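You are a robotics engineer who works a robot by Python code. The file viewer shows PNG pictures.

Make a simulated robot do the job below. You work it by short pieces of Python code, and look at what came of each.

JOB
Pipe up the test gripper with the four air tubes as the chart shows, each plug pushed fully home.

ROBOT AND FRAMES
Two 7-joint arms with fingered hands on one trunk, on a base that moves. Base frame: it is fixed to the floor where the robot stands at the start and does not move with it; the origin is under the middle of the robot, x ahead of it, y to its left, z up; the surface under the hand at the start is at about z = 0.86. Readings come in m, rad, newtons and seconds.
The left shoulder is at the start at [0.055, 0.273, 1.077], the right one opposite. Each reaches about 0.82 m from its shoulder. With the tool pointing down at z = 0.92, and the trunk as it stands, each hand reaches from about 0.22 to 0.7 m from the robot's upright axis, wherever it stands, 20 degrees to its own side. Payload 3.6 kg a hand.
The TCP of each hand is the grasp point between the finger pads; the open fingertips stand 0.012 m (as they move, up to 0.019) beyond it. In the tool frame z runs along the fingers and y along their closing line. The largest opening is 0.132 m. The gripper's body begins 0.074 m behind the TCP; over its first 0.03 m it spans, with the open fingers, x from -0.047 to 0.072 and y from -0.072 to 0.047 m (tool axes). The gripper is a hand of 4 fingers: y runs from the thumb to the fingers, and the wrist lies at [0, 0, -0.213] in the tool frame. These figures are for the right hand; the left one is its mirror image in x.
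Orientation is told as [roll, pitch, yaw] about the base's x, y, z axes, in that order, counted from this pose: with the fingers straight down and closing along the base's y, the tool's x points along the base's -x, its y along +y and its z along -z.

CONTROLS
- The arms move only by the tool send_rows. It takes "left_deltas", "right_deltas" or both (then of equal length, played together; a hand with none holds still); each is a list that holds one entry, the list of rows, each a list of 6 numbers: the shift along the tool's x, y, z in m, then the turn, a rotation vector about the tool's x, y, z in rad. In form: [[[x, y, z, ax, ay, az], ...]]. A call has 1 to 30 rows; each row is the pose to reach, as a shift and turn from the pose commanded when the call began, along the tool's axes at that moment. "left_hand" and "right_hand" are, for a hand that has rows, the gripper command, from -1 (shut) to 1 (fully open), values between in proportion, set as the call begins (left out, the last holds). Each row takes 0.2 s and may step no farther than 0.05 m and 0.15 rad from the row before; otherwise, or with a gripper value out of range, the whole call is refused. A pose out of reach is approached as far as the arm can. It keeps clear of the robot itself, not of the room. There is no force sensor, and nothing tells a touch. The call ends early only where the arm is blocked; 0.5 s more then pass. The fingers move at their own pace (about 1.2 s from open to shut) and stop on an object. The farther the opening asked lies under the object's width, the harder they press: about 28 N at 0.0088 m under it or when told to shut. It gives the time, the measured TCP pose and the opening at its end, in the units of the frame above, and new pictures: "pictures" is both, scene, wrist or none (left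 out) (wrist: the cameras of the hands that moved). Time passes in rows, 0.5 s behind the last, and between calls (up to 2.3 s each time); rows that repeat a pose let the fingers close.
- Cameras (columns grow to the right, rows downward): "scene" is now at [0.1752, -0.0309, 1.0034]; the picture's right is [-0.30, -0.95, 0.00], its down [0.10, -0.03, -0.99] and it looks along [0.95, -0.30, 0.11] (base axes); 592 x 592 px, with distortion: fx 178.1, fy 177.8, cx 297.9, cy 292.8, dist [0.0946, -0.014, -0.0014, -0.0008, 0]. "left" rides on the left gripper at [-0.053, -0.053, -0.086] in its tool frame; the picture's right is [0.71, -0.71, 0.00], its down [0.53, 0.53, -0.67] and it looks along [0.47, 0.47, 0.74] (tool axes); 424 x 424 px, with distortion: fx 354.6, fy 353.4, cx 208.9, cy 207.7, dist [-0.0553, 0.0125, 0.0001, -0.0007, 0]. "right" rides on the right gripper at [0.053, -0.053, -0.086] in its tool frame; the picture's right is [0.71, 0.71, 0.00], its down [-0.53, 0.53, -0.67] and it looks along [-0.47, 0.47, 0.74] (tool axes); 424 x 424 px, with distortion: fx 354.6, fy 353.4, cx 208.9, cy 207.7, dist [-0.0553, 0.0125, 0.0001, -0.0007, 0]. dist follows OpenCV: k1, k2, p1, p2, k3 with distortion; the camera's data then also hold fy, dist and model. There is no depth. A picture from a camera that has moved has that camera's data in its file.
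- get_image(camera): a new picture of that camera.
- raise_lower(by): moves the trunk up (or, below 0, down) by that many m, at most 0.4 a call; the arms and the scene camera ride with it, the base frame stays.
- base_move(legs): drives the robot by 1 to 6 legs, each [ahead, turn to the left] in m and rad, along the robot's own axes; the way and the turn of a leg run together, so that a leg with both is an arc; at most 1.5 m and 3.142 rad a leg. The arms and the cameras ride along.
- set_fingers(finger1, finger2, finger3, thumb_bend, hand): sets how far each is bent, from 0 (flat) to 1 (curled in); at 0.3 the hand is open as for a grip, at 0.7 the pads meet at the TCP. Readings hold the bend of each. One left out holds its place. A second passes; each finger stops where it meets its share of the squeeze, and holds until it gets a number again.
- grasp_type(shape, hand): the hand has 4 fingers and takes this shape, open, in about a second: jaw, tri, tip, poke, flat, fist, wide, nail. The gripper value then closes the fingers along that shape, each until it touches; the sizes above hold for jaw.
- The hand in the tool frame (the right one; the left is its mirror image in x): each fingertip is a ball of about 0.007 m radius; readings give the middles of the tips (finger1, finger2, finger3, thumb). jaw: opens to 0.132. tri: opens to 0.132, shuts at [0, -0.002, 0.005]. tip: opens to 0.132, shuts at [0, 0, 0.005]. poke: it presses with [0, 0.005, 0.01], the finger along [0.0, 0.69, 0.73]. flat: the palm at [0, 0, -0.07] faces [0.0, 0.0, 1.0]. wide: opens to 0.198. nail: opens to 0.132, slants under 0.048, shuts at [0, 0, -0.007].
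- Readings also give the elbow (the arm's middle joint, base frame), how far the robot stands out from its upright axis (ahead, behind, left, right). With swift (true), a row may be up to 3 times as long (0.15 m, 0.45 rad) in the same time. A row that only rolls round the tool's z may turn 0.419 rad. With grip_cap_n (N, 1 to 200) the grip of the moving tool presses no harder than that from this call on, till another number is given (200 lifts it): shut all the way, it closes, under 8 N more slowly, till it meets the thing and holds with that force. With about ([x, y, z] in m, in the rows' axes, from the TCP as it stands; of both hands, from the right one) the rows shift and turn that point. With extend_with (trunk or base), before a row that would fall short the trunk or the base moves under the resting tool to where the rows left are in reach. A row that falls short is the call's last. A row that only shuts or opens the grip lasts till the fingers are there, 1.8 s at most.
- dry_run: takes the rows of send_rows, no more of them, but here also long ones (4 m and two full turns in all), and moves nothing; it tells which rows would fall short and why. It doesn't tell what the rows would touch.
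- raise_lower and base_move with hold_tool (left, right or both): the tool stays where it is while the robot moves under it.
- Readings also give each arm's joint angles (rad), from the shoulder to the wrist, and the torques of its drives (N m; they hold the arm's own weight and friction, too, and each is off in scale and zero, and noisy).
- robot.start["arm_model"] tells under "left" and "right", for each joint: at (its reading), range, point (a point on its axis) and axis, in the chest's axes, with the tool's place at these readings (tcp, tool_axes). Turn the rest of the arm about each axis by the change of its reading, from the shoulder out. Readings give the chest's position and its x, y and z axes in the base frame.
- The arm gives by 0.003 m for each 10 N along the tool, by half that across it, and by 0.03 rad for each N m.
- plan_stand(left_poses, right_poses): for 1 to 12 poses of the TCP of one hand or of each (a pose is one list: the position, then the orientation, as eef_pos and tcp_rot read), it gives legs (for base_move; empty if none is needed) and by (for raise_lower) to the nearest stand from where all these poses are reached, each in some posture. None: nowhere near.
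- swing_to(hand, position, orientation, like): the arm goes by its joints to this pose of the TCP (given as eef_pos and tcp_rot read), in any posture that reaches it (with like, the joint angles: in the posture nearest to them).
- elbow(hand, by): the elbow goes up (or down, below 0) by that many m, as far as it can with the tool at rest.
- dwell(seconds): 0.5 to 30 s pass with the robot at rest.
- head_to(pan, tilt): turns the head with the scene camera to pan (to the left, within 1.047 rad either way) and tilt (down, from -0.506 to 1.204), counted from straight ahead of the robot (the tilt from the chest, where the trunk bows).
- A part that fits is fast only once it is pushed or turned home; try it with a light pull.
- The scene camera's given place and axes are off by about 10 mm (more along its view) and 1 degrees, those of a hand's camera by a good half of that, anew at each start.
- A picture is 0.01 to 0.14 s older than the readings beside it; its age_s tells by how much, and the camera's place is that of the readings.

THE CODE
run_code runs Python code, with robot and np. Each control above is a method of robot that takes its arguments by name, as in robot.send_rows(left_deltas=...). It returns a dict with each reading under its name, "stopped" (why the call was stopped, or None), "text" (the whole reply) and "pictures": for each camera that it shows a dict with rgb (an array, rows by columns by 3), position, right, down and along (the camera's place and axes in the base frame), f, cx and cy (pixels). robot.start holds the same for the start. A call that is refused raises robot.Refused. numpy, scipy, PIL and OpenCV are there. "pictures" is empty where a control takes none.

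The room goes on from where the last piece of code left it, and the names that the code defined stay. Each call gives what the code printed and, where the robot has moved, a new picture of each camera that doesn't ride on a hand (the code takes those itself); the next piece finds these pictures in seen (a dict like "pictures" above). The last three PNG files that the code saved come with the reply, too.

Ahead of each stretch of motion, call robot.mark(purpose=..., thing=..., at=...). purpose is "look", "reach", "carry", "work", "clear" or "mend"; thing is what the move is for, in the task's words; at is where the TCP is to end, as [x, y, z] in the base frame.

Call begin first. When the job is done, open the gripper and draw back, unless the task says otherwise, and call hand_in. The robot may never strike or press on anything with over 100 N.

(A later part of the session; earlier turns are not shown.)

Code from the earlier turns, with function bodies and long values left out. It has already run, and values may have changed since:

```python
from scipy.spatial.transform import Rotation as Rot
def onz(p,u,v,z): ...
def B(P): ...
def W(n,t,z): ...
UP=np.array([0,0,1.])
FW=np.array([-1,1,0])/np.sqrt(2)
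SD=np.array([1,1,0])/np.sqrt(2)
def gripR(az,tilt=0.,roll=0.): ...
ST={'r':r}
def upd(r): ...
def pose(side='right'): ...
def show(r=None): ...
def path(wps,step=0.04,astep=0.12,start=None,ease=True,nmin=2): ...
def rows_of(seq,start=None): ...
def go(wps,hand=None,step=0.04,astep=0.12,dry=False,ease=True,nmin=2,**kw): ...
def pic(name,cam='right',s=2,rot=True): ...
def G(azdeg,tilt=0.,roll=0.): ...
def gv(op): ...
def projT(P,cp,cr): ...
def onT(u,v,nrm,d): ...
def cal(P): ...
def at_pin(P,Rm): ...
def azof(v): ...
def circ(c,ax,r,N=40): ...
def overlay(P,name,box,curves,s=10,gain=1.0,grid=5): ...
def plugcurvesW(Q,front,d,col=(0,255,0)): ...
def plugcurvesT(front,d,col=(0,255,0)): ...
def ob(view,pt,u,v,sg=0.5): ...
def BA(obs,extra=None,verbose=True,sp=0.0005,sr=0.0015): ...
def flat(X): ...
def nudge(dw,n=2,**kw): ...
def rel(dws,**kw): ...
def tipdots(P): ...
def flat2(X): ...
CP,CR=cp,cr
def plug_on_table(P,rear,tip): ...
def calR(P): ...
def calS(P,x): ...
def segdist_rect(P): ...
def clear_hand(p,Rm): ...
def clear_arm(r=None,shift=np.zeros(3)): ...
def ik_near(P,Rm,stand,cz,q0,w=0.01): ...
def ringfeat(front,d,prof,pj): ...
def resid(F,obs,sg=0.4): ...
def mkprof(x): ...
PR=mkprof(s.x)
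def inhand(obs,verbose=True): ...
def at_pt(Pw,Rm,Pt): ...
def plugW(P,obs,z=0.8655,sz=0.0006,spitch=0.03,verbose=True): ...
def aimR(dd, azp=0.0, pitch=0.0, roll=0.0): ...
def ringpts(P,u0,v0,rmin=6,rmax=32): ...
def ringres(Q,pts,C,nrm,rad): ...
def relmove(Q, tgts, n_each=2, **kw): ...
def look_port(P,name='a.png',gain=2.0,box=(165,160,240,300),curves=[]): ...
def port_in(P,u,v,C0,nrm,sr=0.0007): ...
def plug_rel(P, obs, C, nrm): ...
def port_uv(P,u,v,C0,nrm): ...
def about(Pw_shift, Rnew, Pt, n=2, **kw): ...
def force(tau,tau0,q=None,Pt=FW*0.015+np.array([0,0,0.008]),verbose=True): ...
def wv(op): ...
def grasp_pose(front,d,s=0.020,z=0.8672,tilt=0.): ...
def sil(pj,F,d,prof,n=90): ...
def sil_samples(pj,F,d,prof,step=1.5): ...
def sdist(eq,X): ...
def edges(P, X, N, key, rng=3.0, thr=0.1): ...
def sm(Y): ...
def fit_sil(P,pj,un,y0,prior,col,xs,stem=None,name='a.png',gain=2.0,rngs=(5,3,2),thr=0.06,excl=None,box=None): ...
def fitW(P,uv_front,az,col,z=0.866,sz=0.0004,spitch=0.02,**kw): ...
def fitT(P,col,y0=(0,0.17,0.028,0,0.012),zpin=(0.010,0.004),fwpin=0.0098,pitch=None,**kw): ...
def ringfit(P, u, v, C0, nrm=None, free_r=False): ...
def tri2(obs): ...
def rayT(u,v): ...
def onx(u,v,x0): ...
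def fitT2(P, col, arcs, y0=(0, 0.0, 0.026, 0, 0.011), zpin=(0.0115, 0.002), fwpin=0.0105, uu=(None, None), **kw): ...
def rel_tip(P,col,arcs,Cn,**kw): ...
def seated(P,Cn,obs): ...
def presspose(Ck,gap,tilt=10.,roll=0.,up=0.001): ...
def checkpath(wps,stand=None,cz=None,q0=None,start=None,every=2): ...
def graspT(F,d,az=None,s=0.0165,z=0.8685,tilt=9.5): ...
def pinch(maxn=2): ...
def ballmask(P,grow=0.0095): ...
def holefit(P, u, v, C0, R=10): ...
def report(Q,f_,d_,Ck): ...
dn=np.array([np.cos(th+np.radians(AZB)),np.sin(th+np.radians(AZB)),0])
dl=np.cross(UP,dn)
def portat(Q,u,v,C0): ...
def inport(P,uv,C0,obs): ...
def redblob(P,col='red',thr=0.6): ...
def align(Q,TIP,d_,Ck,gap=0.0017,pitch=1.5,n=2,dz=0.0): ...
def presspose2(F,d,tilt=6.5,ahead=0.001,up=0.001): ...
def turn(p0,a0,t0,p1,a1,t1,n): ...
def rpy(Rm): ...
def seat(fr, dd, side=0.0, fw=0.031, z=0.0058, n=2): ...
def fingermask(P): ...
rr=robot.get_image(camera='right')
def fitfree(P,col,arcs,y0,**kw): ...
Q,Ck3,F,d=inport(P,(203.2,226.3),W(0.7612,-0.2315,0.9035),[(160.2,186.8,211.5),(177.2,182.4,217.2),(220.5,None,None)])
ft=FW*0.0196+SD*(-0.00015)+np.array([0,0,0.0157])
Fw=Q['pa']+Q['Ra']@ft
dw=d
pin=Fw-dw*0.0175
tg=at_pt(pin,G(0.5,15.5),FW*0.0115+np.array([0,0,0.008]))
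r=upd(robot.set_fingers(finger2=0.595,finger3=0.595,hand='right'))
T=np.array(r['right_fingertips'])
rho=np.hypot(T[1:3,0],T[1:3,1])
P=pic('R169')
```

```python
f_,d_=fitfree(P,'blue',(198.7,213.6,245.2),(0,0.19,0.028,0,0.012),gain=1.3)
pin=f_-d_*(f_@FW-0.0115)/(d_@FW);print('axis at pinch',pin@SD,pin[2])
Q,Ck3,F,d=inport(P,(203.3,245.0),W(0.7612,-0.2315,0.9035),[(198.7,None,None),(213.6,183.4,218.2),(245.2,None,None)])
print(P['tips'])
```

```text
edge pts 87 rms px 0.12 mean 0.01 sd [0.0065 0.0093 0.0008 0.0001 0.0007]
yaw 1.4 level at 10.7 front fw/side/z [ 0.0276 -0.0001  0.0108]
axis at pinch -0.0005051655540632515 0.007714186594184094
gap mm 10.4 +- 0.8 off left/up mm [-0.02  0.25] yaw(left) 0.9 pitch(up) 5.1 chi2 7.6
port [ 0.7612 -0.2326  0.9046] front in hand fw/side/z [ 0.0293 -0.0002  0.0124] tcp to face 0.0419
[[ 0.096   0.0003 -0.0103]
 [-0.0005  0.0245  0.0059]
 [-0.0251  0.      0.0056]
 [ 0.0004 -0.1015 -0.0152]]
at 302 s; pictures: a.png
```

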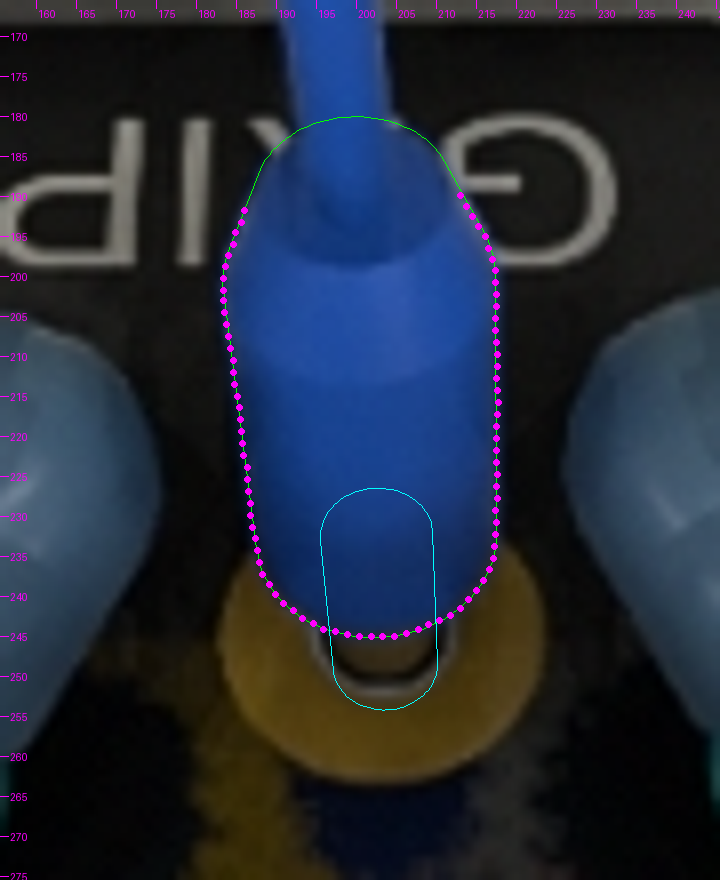

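```python
tau0=np.array(ST['r']['right_joint torques'])
pinch(1)
force(ST['r']['right_joint torques'],tau0)
P=pic('R170');look_port(P,gain=1.5,box=(165,165,240,295),curves=tipdots(P))
```

```text
rho [0.0151 0.0146] z [0.0091 0.0102] tcp z 0.9089
force on plug fwd/left/up [-1.6 -0.5  1.5] resid [ 0.1  0.4 -0.1 -0.   0.   0.  -0. ]
at 303 s; pictures: scene, R170.png, a.png
```

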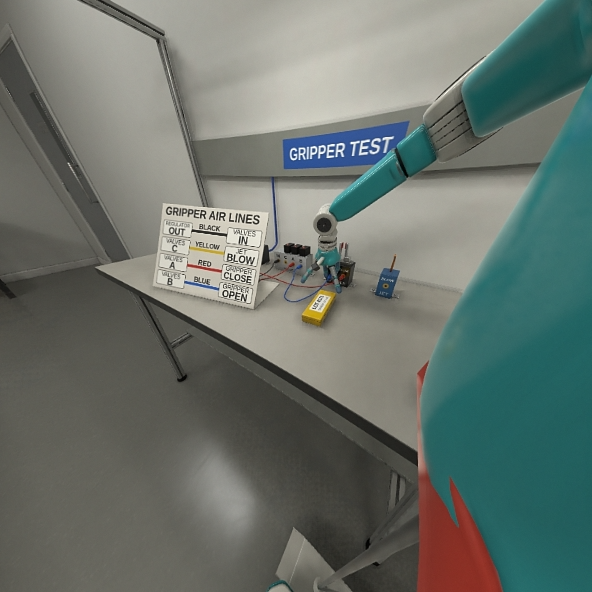

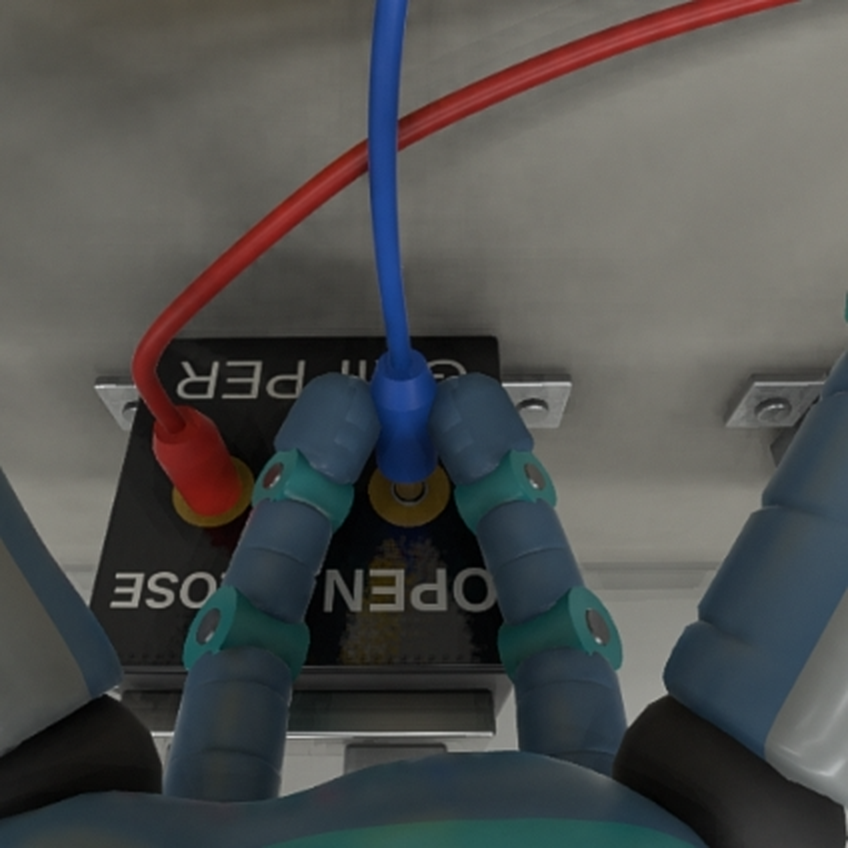

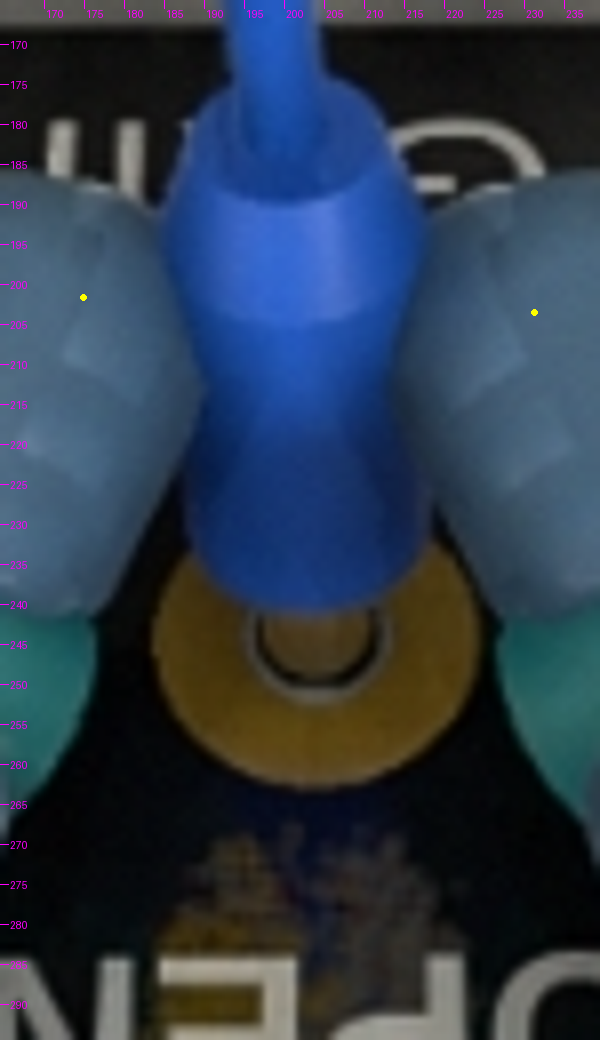

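```python
f_,d_=fitfree(P,'blue',(189.8,205.0,241.0),(0,0.12,0.027,0,0.012),gain=1.3)
pin=f_-d_*(f_@FW-0.0108)/(d_@FW);print('axis at pinch',pin@SD,pin[2])
Q,Ck3,F,d=inport(P,(204.2,244.2),W(0.7612,-0.2315,0.9035),[(189.8,None,None),(205.0,None,None),(241.0,188,218.5)])
TIP=report(Q,f_,d_,Ck3)
```

```text
edge pts 35 rms px 0.12 mean 0.04 sd [0.0068 0.0149 0.0011 0.0001 0.0009]
yaw 1.4 level at 5.5 front fw/side/z [0.0276 0.0001 0.0124]
axis at pinch -0.00031372752424736083 0.010788151150001172
gap mm 10.7 +- 0.7 off left/up mm [-0.03  0.1 ] yaw(left) 1.3 pitch(up) 9.8 chi2 3.6
port [ 0.7612 -0.2326  0.9045] front in hand fw/side/z [0.0285 0.0001 0.0135] tcp to face 0.0416
tcp [ 0.7196 -0.2335  0.9083] port [ 0.7612 -0.2326  0.9045] | tip-port fwd/left/up mm [1.  0.  1.3] plug yaw 2.1 pitch 9.9
at 303 s; pictures: a.png
```

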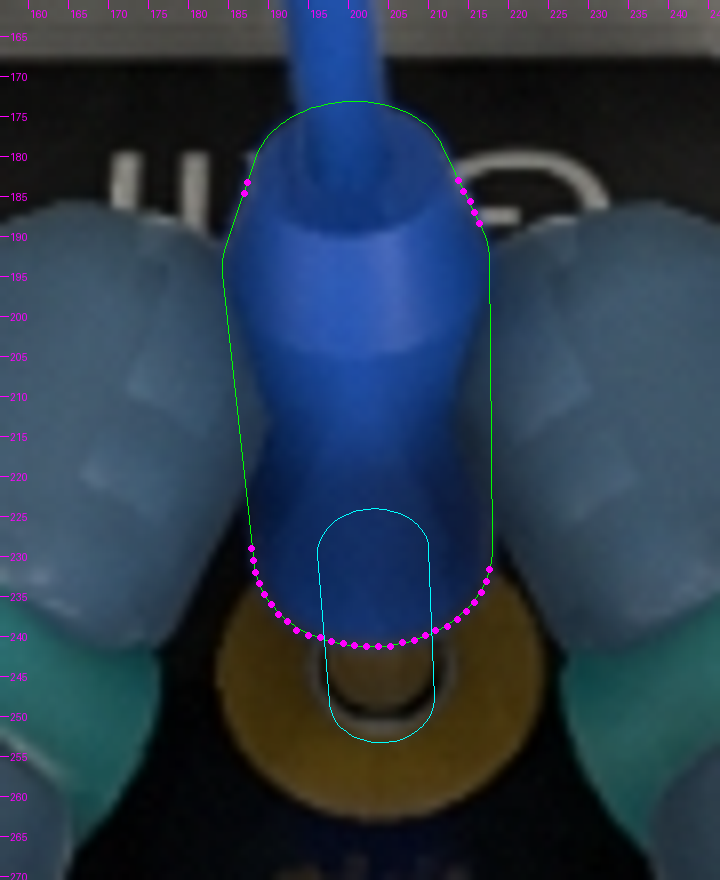

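```python
robot.mark(purpose='work',thing='blue plug into gripper OPEN',at=[float(x) for x in pose()[0]+dn*0.008+UP*0.004])
e=dl*0.0003
r=rel([e+UP*0.0022+dn*0.0008,e+UP*0.0045+dn*0.0018,e+UP*0.0047+dn*0.0045,e+UP*0.0047+dn*0.008])
force(r['right_joint torques'],tau0)
P=pic('R171');look_port(P,gain=1.6,box=(165,155,240,285))
T=np.array(ST['r']['right_fingertips']);print(np.hypot(T[1:3,0],T[1:3,1]))
```

```text
t 304.4 stopped None | tcp B [ 0.7222 -0.2317  0.9108] az 0.7 tilt 14.8 roll 0.1 gap 0.1249
  q [0.735, 1.438, -1.34, 1.326, 1.398, -0.955, 0.958] elbow [ 0.6391 -0.4668  1.2833] base [ 0.0624 -0.6098] -0.16 chest z 1.3059
force on plug fwd/left/up [9.  0.3 2. ] resid [-0.1  0.3  0.1 -0.5  0.2  0.  -0.1]
[0.014  0.0144]
at 304 s; pictures: scene, R171.png, a.png
```

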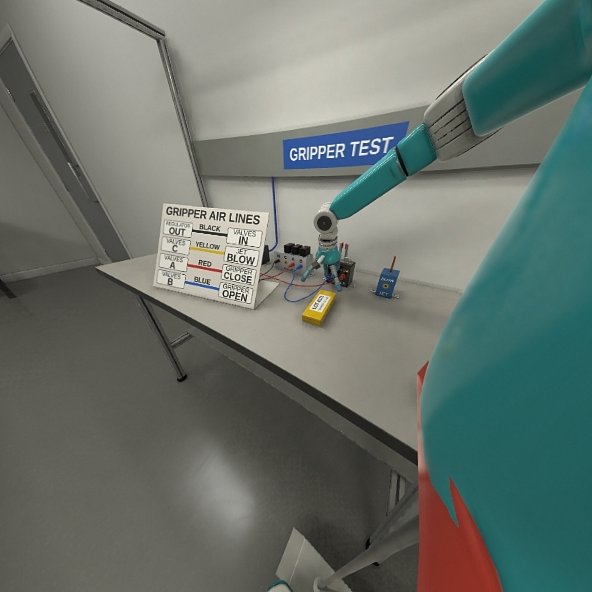

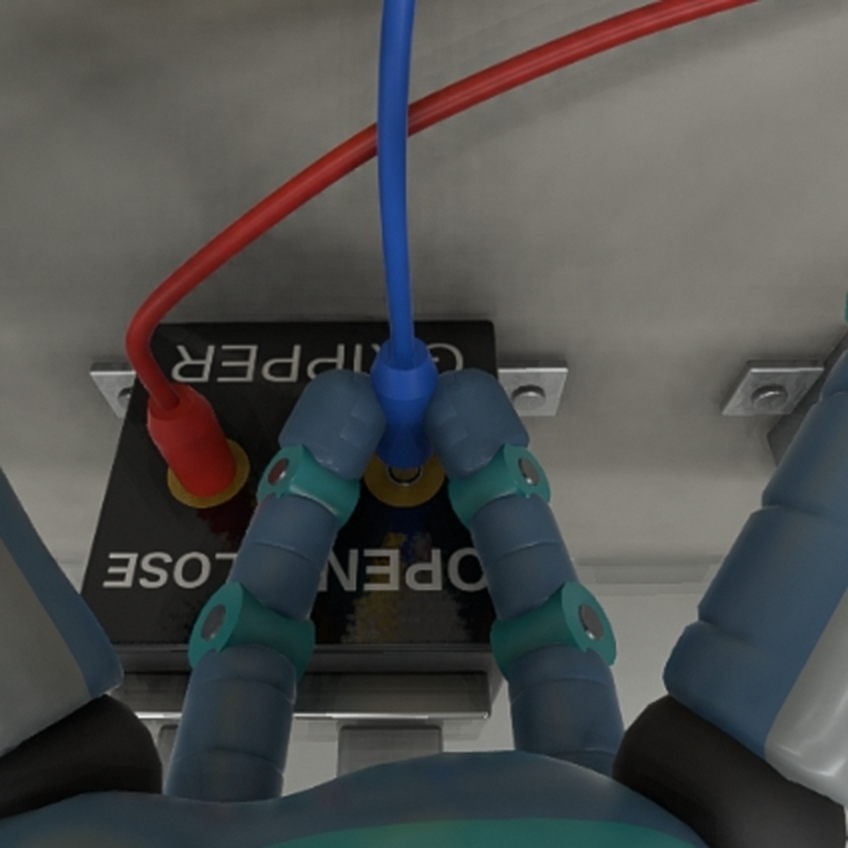

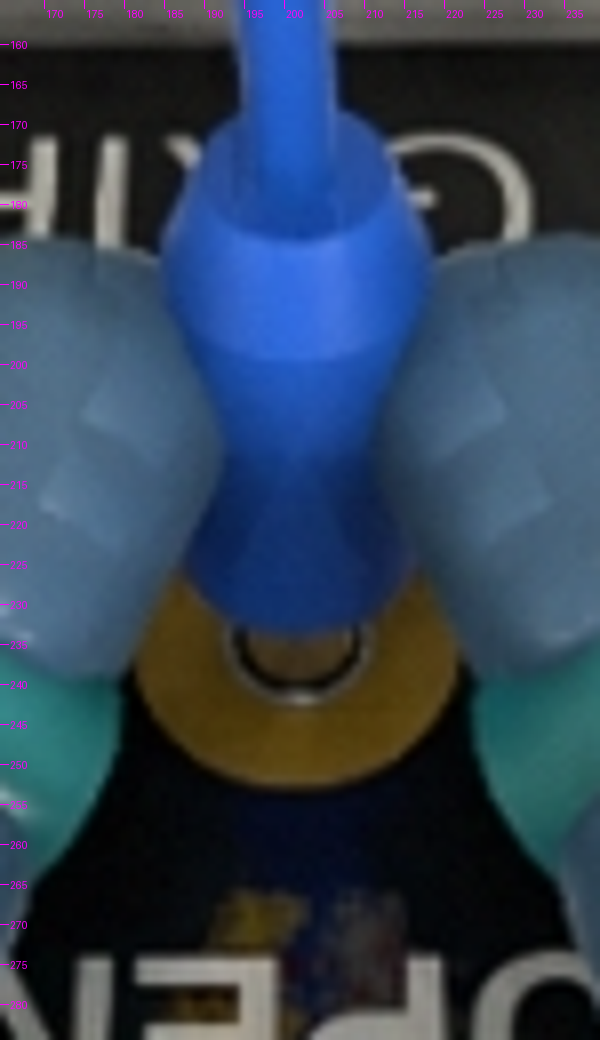

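```python
f_,d_=fitfree(P,'blue',(184.5,199.6,233.7),(0,0.15,0.026,0,0.013),gain=1.3)
pin=f_-d_*(f_@FW-0.0100)/(d_@FW);print('axis at pinch',pin@SD,pin[2])
Q,Ck3,F,d=inport(P,(201.7,234.3),W(0.7612,-0.2315,0.9035),[(184.5,None,None),(199.6,None,None),(233.7,None,None)])
TIP=report(Q,f_,d_,Ck3)
print('foot',B(onz(Q,110,161,0.8603)),B(onz(Q,240,160,0.8603)))
Cr,rr_,n_,uv=ringfit(P,201.7,235,W(0.761,-0.2315,0.9035));print('ring',B(Cr),rr_,n_,uv)
```

```text
edge pts 34 rms px 0.11 mean 0.03 sd [0.0074 0.0112 0.0008 0.0001 0.0007]
yaw -0.5 level at 9.1 front fw/side/z [ 0.0249 -0.0004  0.0142]
axis at pinch -0.0002733277827754303 0.011757233522922775
gap mm 9.0 +- 463.5 off left/up mm [-0.  0.] yaw(left) -0.4 pitch(up) 6.4 chi2 0.0
port [ 0.7612 -0.2317  0.9036] front in hand fw/side/z [ 0.0271 -0.0006  0.0164] tcp to face 0.0394
tcp [ 0.7218 -0.2315  0.9116] port [ 0.7612 -0.2317  0.9036] | tip-port fwd/left/up mm [1.1 0.1 1.9] plug yaw 0.2 pitch 5.7
foot [ 0.7628 -0.2782  0.8603] [ 0.7619 -0.2124  0.8603]
ring [ 0.761  -0.2317  0.9041] 0.008967734689850326 7 [201.5926 234.9243]
at 304 s; pictures: a.png
```

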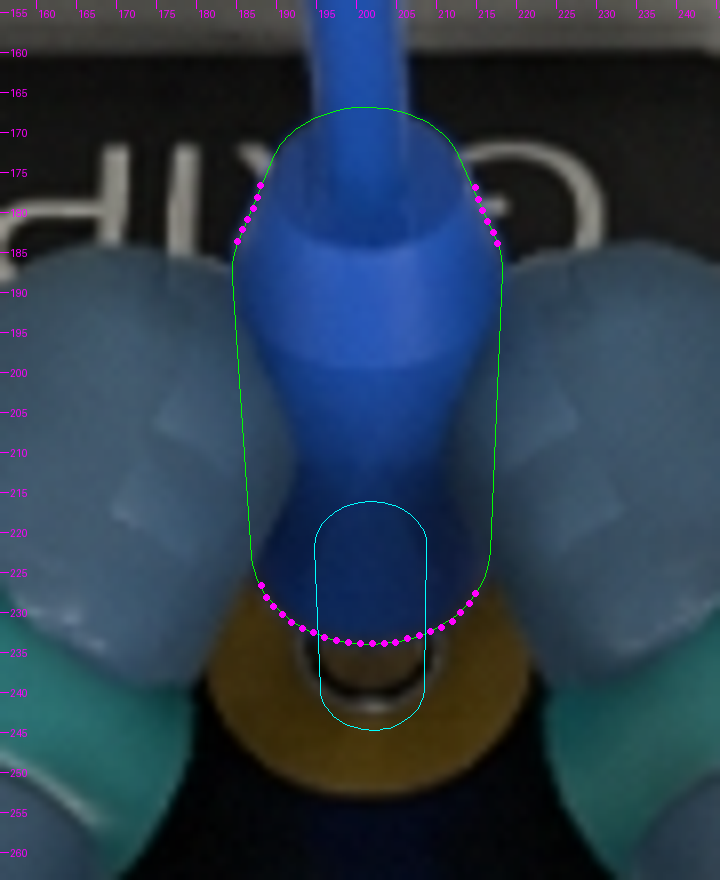

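```python
def turn_about(Q,Ck,dpitch,dyaw=0.,shifts=([0,0,0],),fr=None):
    # turn the hand about the hole's mouth (degrees, nose up / to the left), with world shifts per row
    st=(Q['pa'],Q['Ra']);seq=[]
    for i,s_ in enumerate(shifts):
        f=1. if fr is None else fr[i]
        Rr=Rot.from_rotvec(f*(-dl*np.radians(dpitch)+UP*np.radians(dyaw))).as_matrix()
        seq.append((Ck+Rr@(Q['pa']-Ck)+np.array(s_),Rr@Q['Ra']))
    return st,seq
st,seq=turn_about(Q,Ck3,-5.0,0,[-dn*0.003,-dn*0.0035],[0.5,1])
print([(B(p_),np.degrees(np.arcsin((R_@FW)[2]))) for p_,R_ in seq])
r=upd(robot.send_rows(right_deltas=[rows_of(seq,st)]));show()
force(r['right_joint torques'],tau0)
P=pic('R172');look_port(P,gain=1.6,box=(165,155,240,285))
T=np.array(ST['r']['right_fingertips']);print(np.hypot(T[1:3,0],T[1:3,1]))
```

```text
[(array([ 0.7192, -0.2316,  0.9133]), np.float64(12.311745724464897)), (array([ 0.7191, -0.2316,  0.915 ]), np.float64(9.811746259002339))]
t 305.2 stopped None | tcp B [ 0.7219 -0.2316  0.9164] az 0.4 tilt 10.2 roll 0.2 gap 0.1249
  q [0.721, 1.447, -1.307, 1.279, 1.525, -0.958, 0.838] elbow [ 0.6365 -0.4724  1.2858] base [ 0.0624 -0.6098] -0.16 chest z 1.3064
force on plug fwd/left/up [ 3.9 -0.1  2.6] resid [-0.7  1.1  0.  -0.1  0.1  0.1 -0.1]
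[0.014  0.0144]
at 305 s; pictures: scene, R172.png, a.png
```

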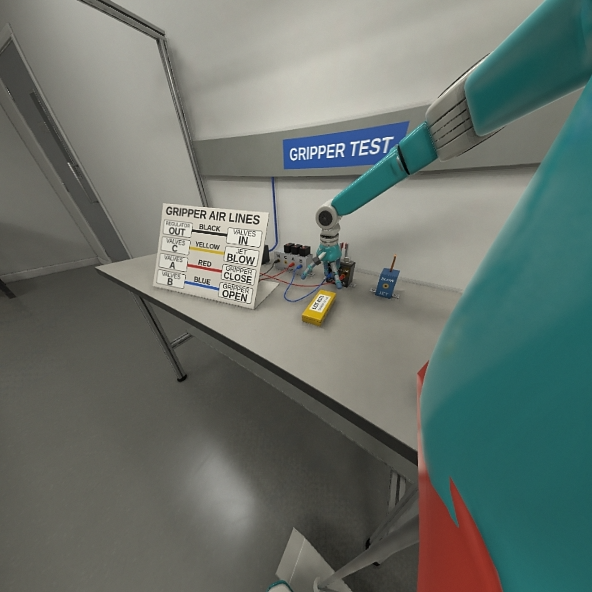

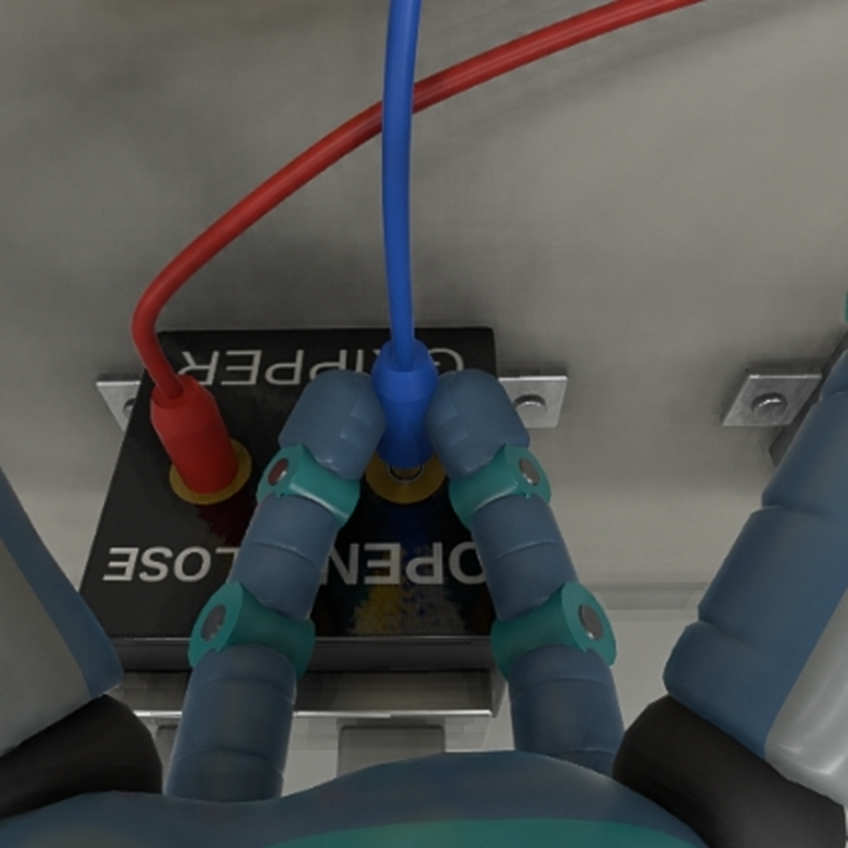

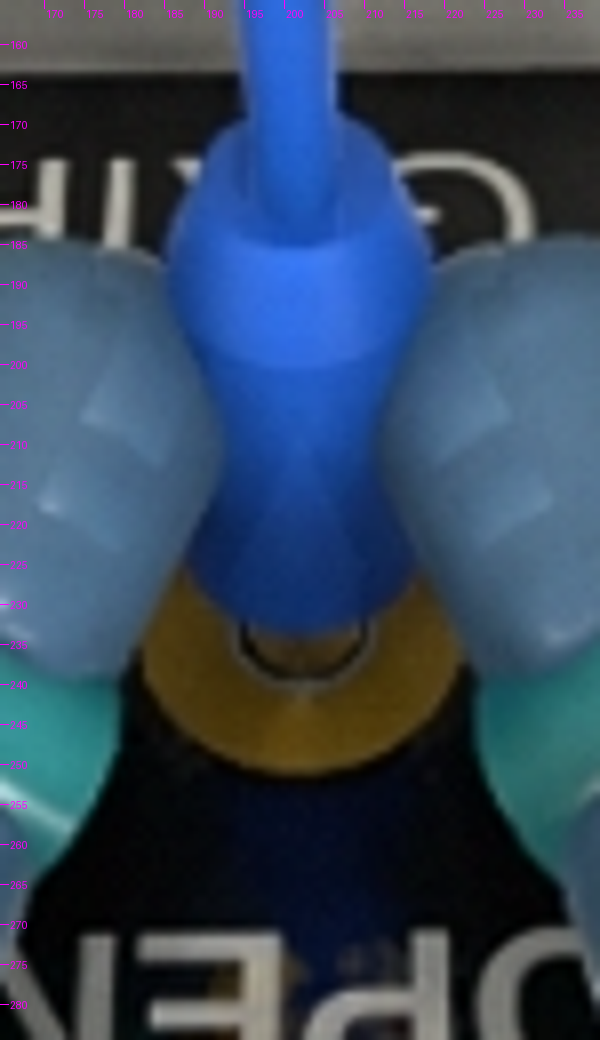

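```python
f_,d_=fitfree(P,'blue',(185.6,200.4,233.8),(0,0.15,0.026,0,0.013),gain=1.3)
pin=f_-d_*(f_@FW-0.0100)/(d_@FW);print('axis at pinch',pin@SD,pin[2])
Q,Ck3,F,d=inport(P,(202.5,232.9),W(0.7612,-0.2315,0.9035),[(185.6,None,None),(200.4,185,218.7),(233.8,None,None)])
TIP=report(Q,f_,d_,Ck3)
```

```text
edge pts 33 rms px 0.11 mean 0.02 sd [0.0074 0.0115 0.0008 0.0001 0.0007]
yaw -0.1 level at 10.2 front fw/side/z [ 0.025  -0.0002  0.0144]
axis at pinch -0.00016428280785541654 0.011727212448184475
gap mm 8.5 +- 0.7 off left/up mm [-0.    0.18] yaw(left) -0.6 pitch(up) 1.3 chi2 5.3
port [ 0.7612 -0.2316  0.9037] front in hand fw/side/z [ 0.0284 -0.0003  0.0178] tcp to face 0.0396
tcp [ 0.7216 -0.2317  0.9161] port [ 0.7612 -0.2316  0.9037] | tip-port fwd/left/up mm [0.5 0.1 2.7] plug yaw 0.4 pitch 0.1
at 305 s; pictures: a.png
```

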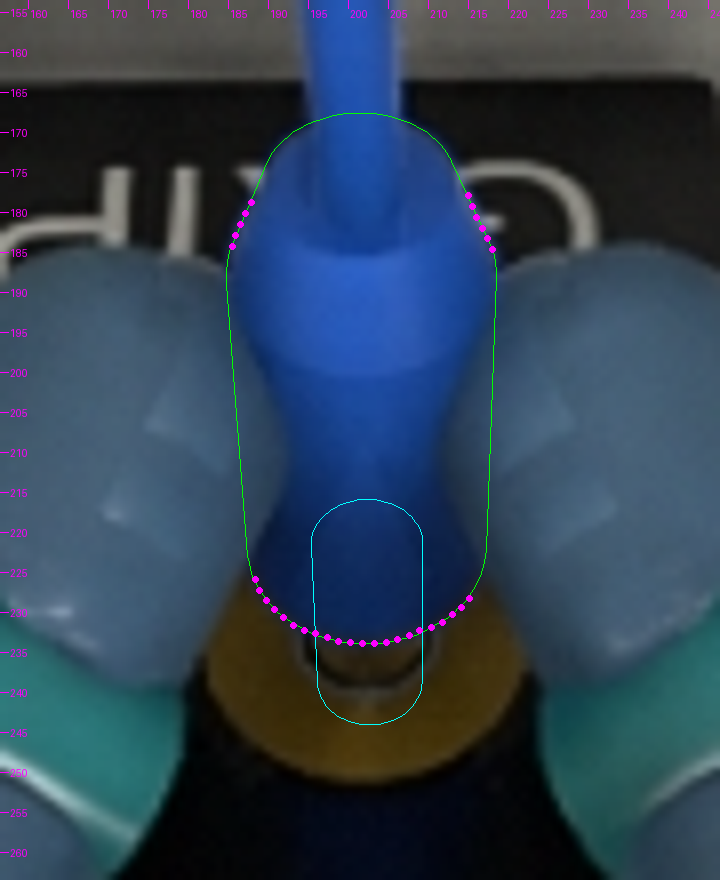

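```python
r=rel([dn*0.002+UP*0.0003,dn*0.004+UP*0.0007,dn*0.0065+UP*0.001])
force(r['right_joint torques'],tau0)
P=pic('R173');look_port(P,gain=1.6,box=(165,155,240,285))
T=np.array(ST['r']['right_fingertips']);print(np.hypot(T[1:3,0],T[1:3,1]))
```

```text
t 306.1 stopped None | tcp B [ 0.7261 -0.2308  0.9172] az 0.5 tilt 10.2 roll 0.1 gap 0.1249
  q [0.77, 1.459, -1.375, 1.271, 1.569, -0.942, 0.813] elbow [ 0.6416 -0.4705  1.29  ] base [ 0.0624 -0.6098] -0.16 chest z 1.3009
force on plug fwd/left/up [ 7.7 -0.4  2.7] resid [-0.2  0.2  0.1 -0.6  0.2  0.  -0.1]
[0.014  0.0144]
at 306 s; pictures: scene, R173.png, a.png
```

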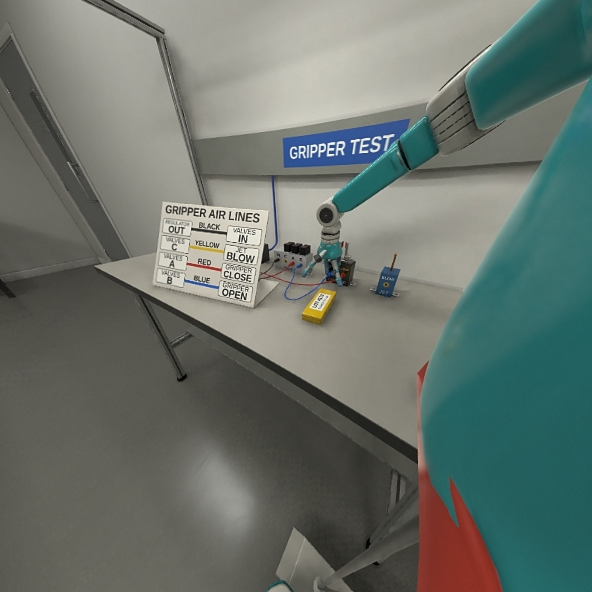

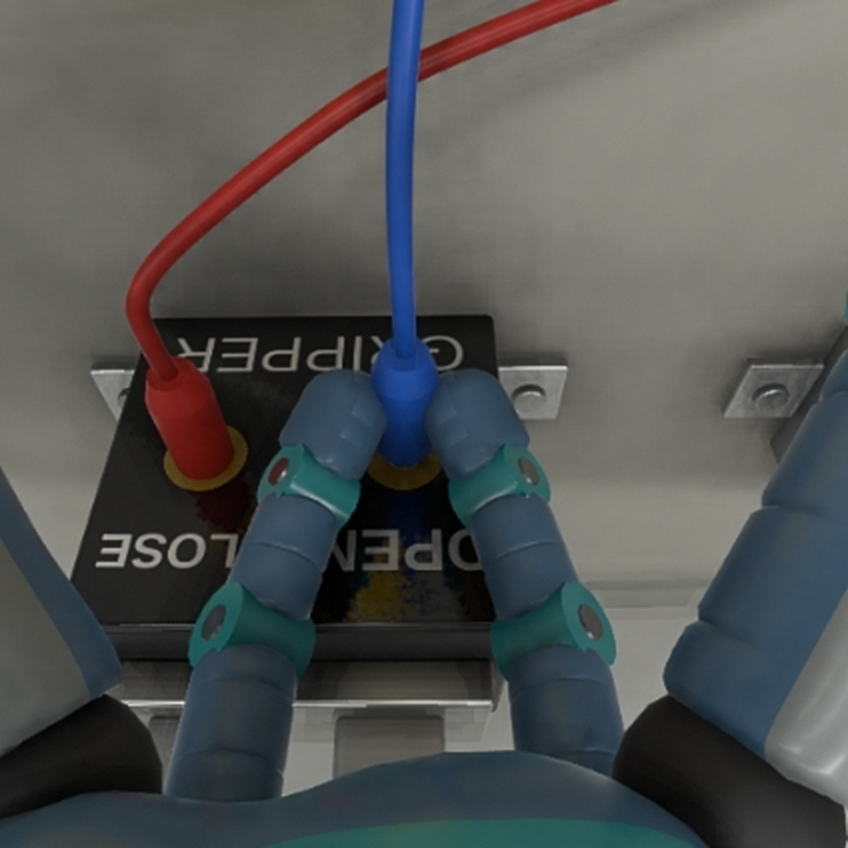

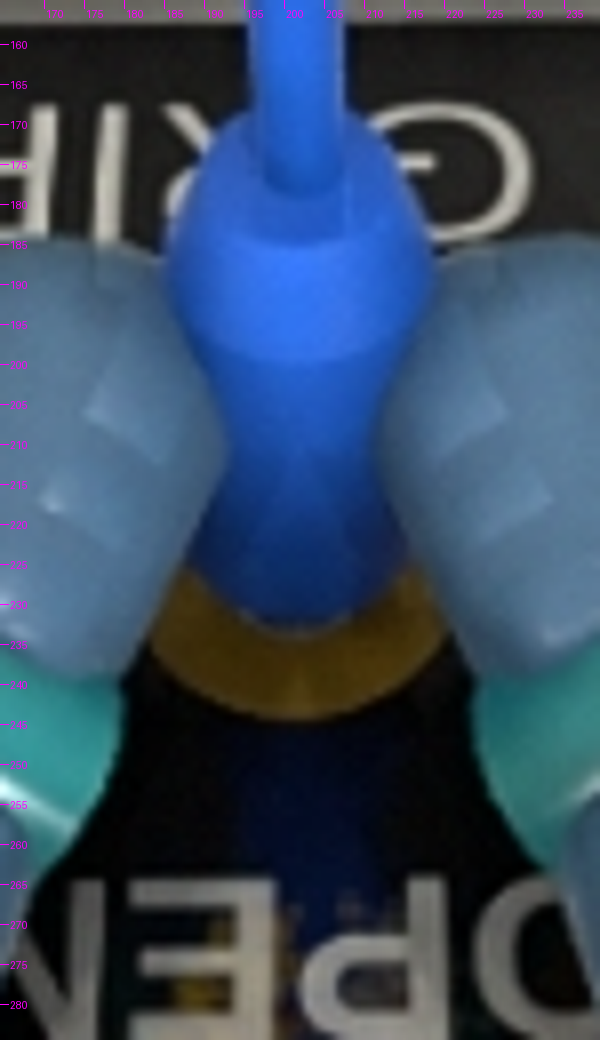

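```python
Q,Ck,F,d=inport(P,(201.8,226.3),W(0.7612,-0.2315,0.9035),[(185.2,None,None),(199.8,185,219),(233.2,None,None)])
pp=presspose2(F,d,ahead=-0.0038,up=0.0);print(B(pp[0]))
robot.mark(purpose='reach',thing='back of the blue plug in gripper OPEN',at=[float(x) for x in pp[0]])
r=rel([-dn*0.004-UP*0.0005]);force(ST['r']['right_joint torques'],tau0)
r=upd(robot.set_fingers(finger1=0.6,finger2=0.6,finger3=0.6,thumb_bend=0.6,hand='right'));show();print(r['right_fingertips'])
P=pic('R174');look_port(P,'a.png',1.5,(160,150,245,290));print(B(cal(P)['pa']))
```

```text
gap mm 4.1 +- 0.6 off left/up mm [0.   0.22] yaw(left) -1.2 pitch(up) 1.1 chi2 9.0
port [ 0.7612 -0.2313  0.9036] front in hand fw/side/z [ 0.0285 -0.0005  0.0182] tcp to face 0.0353
[ 0.7147 -0.2312  0.9074]
t 306.6 stopped None | tcp B [ 0.7255 -0.2327  0.9159] az 0.4 tilt 10.4 roll 0.2 gap 0.1249
  q [0.77, 1.463, -1.375, 1.283, 1.559, -0.942, 0.829] elbow [ 0.6421 -0.4708  1.2909] base [ 0.0624 -0.6098] -0.16 chest z 1.3006
force on plug fwd/left/up [ 3.  -0.7  2. ] resid [ 0.5  0.4 -0.3 -0.2  0.1  0.  -0. ]
t 307.9 stopped None | tcp B [ 0.727  -0.2344  0.9159] az 0.3 tilt 10.6 roll 0.2 gap 0.0383
  q [0.77, 1.463, -1.377, 1.283, 1.553, -0.942, 0.831] elbow [ 0.64   -0.4707  1.2904] base [ 0.0624 -0.6098] -0.16 chest z 1.3006
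[[0.0467, 0.0002, 0.0099], [-0.0002, 0.025, 0.0072], [-0.0245, -0.001, 0.0071], [0.0004, -0.0256, 0.0069]]
[ 0.7271 -0.2339  0.9151]
at 308 s; pictures: scene, R174.png, a.png
```

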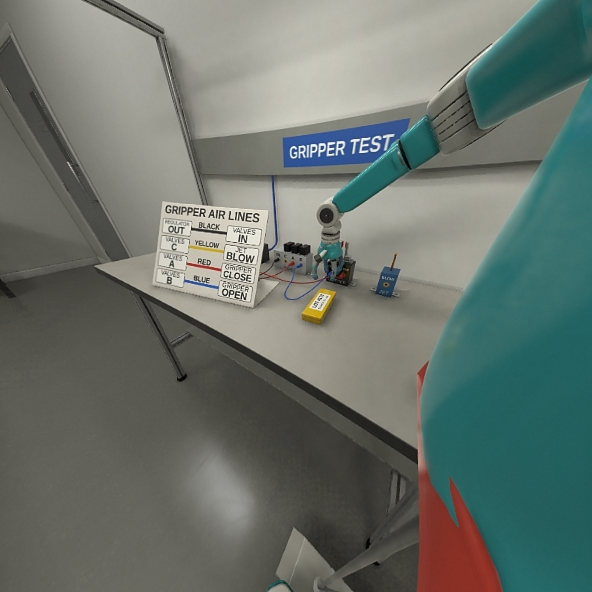

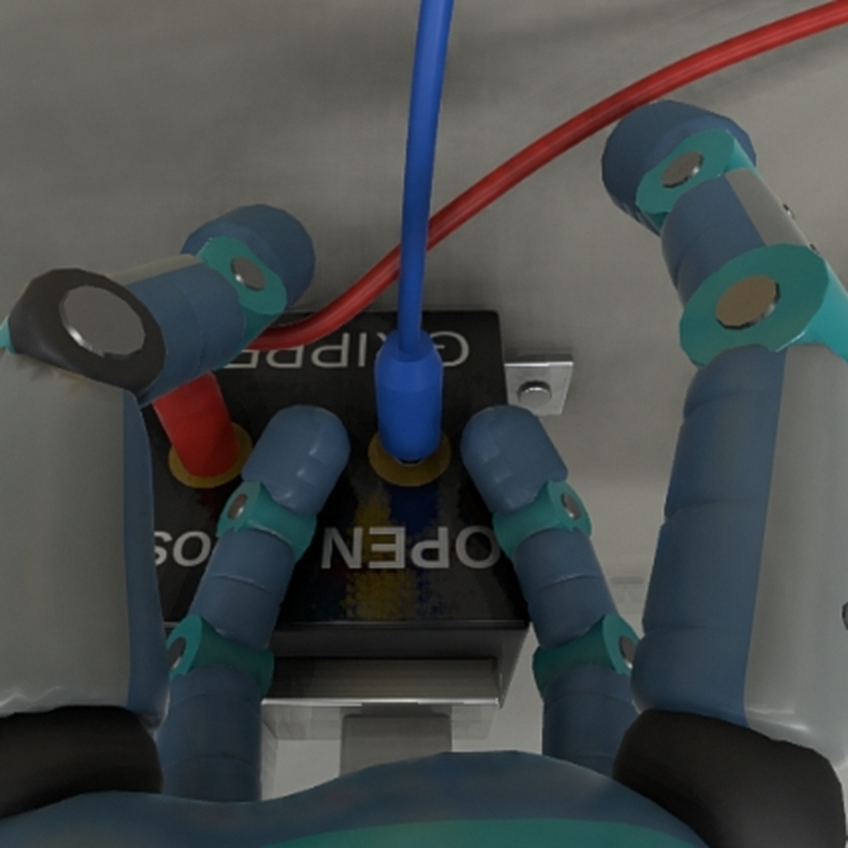

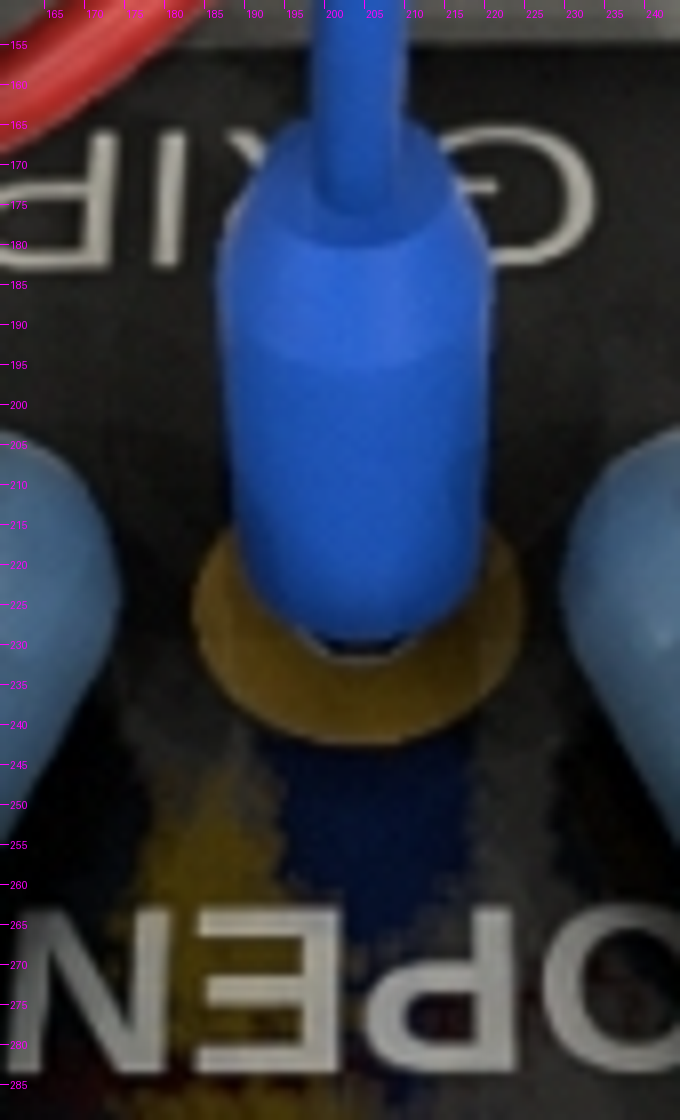

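```python
f_,d_=fitfree(P,'blue',(180.4,195.8,229.5),(0,0.17,0.025,0,0.015),gain=1.3,name='b.png')
Q,Ck,F,d=inport(P,(204.5,224.8),W(0.7612,-0.2315,0.9035),[(180.4,None,None),(195.8,186.7,221),(229.5,189.3,219.8)])
Fw=0.5*(F+Q['pa']+Q['Ra']@f_)
pin=Fw-d*0.0180
tg=at_pt(pin,G(0.6,14.5),FW*0.0115+np.array([0,0,0.0072]));print(B(Q['pa']),B(tg[0]))
relmove(Q,[tg],2,astep=0.08)
P=pic('R175');look_port(P,gain=1.5,box=(165,165,240,295),curves=tipdots(P))
```

```text
edge pts 91 rms px 0.18 mean 0.04 sd [0.0066 0.0102 0.0007 0.0001 0.0007]
yaw 0.2 level at 10.5 front fw/side/z [0.0227 0.0007 0.0145]
gap mm 6.0 +- 0.6 off left/up mm [0.07 0.32] yaw(left) -0.2 pitch(up) 0.7 chi2 10.6
port [ 0.7612 -0.2331  0.9025] front in hand fw/side/z [0.0253 0.0007 0.0174] tcp to face 0.0341
[ 0.7271 -0.2339  0.9151] [ 0.7227 -0.2333  0.9078]
t 309.0 stopped None | tcp B [ 0.7238 -0.2313  0.9084] az 0.7 tilt 14.2 roll 0.1 gap 0.0183
  q [0.778, 1.447, -1.401, 1.321, 1.44, -0.937, 0.939] elbow [ 0.6379 -0.4662  1.2875] base [ 0.0624 -0.6098] -0.16 chest z 1.3006
at 309 s; pictures: scene, b.png, R175.png, a.png
```

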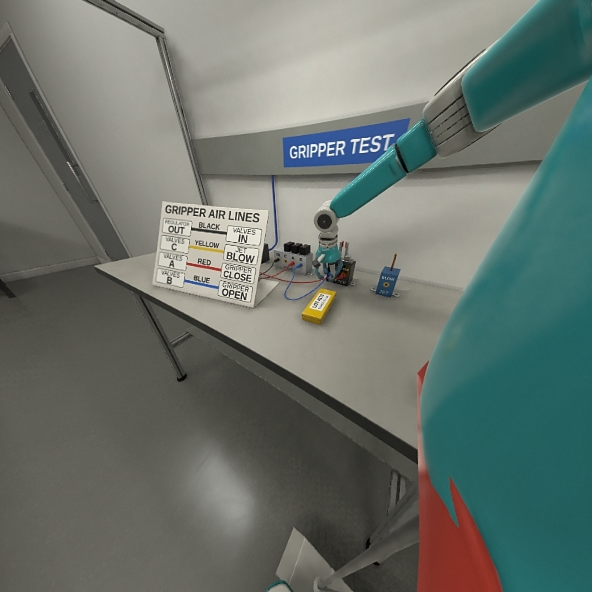

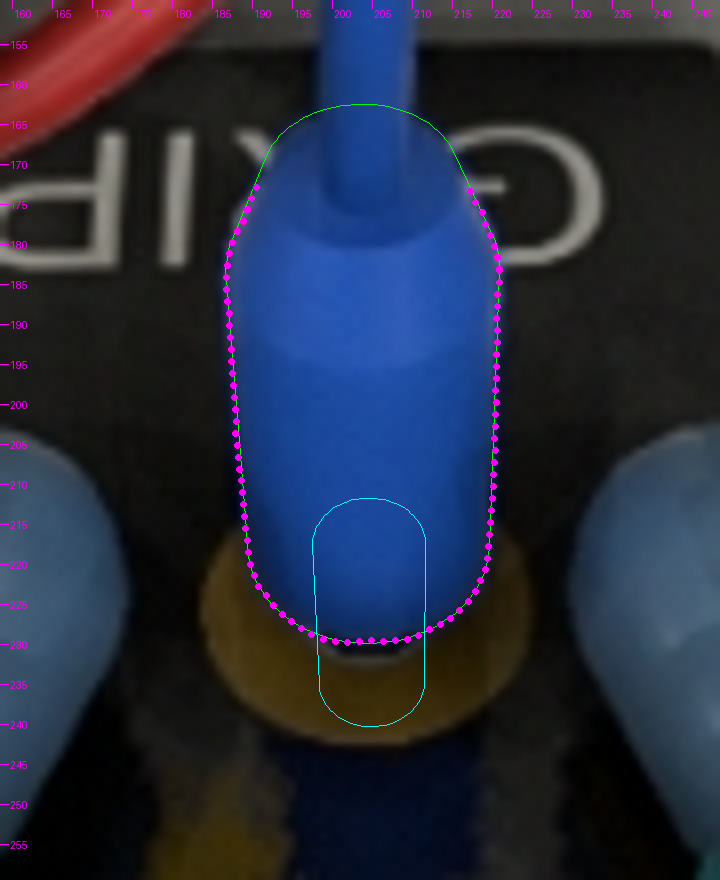

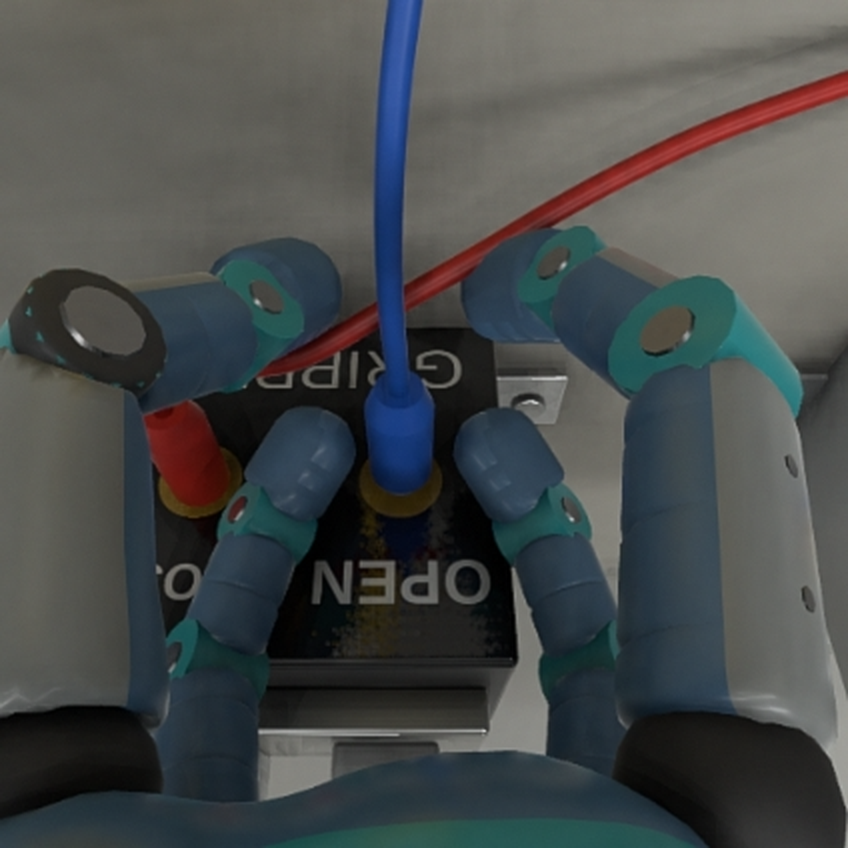

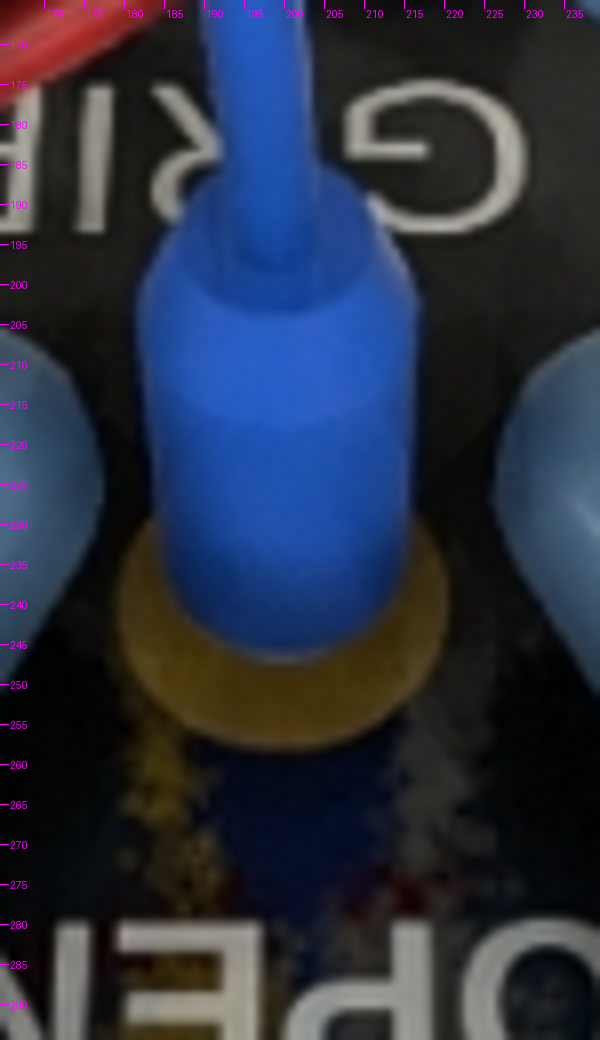

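```python
tau0=np.array(ST['r']['right_joint torques'])
pinch(1)
force(ST['r']['right_joint torques'],tau0)
P=pic('R176');look_port(P,gain=1.5,box=(165,165,240,295),curves=tipdots(P))
```

```text
rho [0.0144 0.016 ] z [0.01 0.01] tcp z 0.9098
force on plug fwd/left/up [-0.8  0.  -2.4] resid [ 0.2  0.4 -0.2  0.5 -0.1  0.   0.1]
at 311 s; pictures: scene, R176.png, a.png
```

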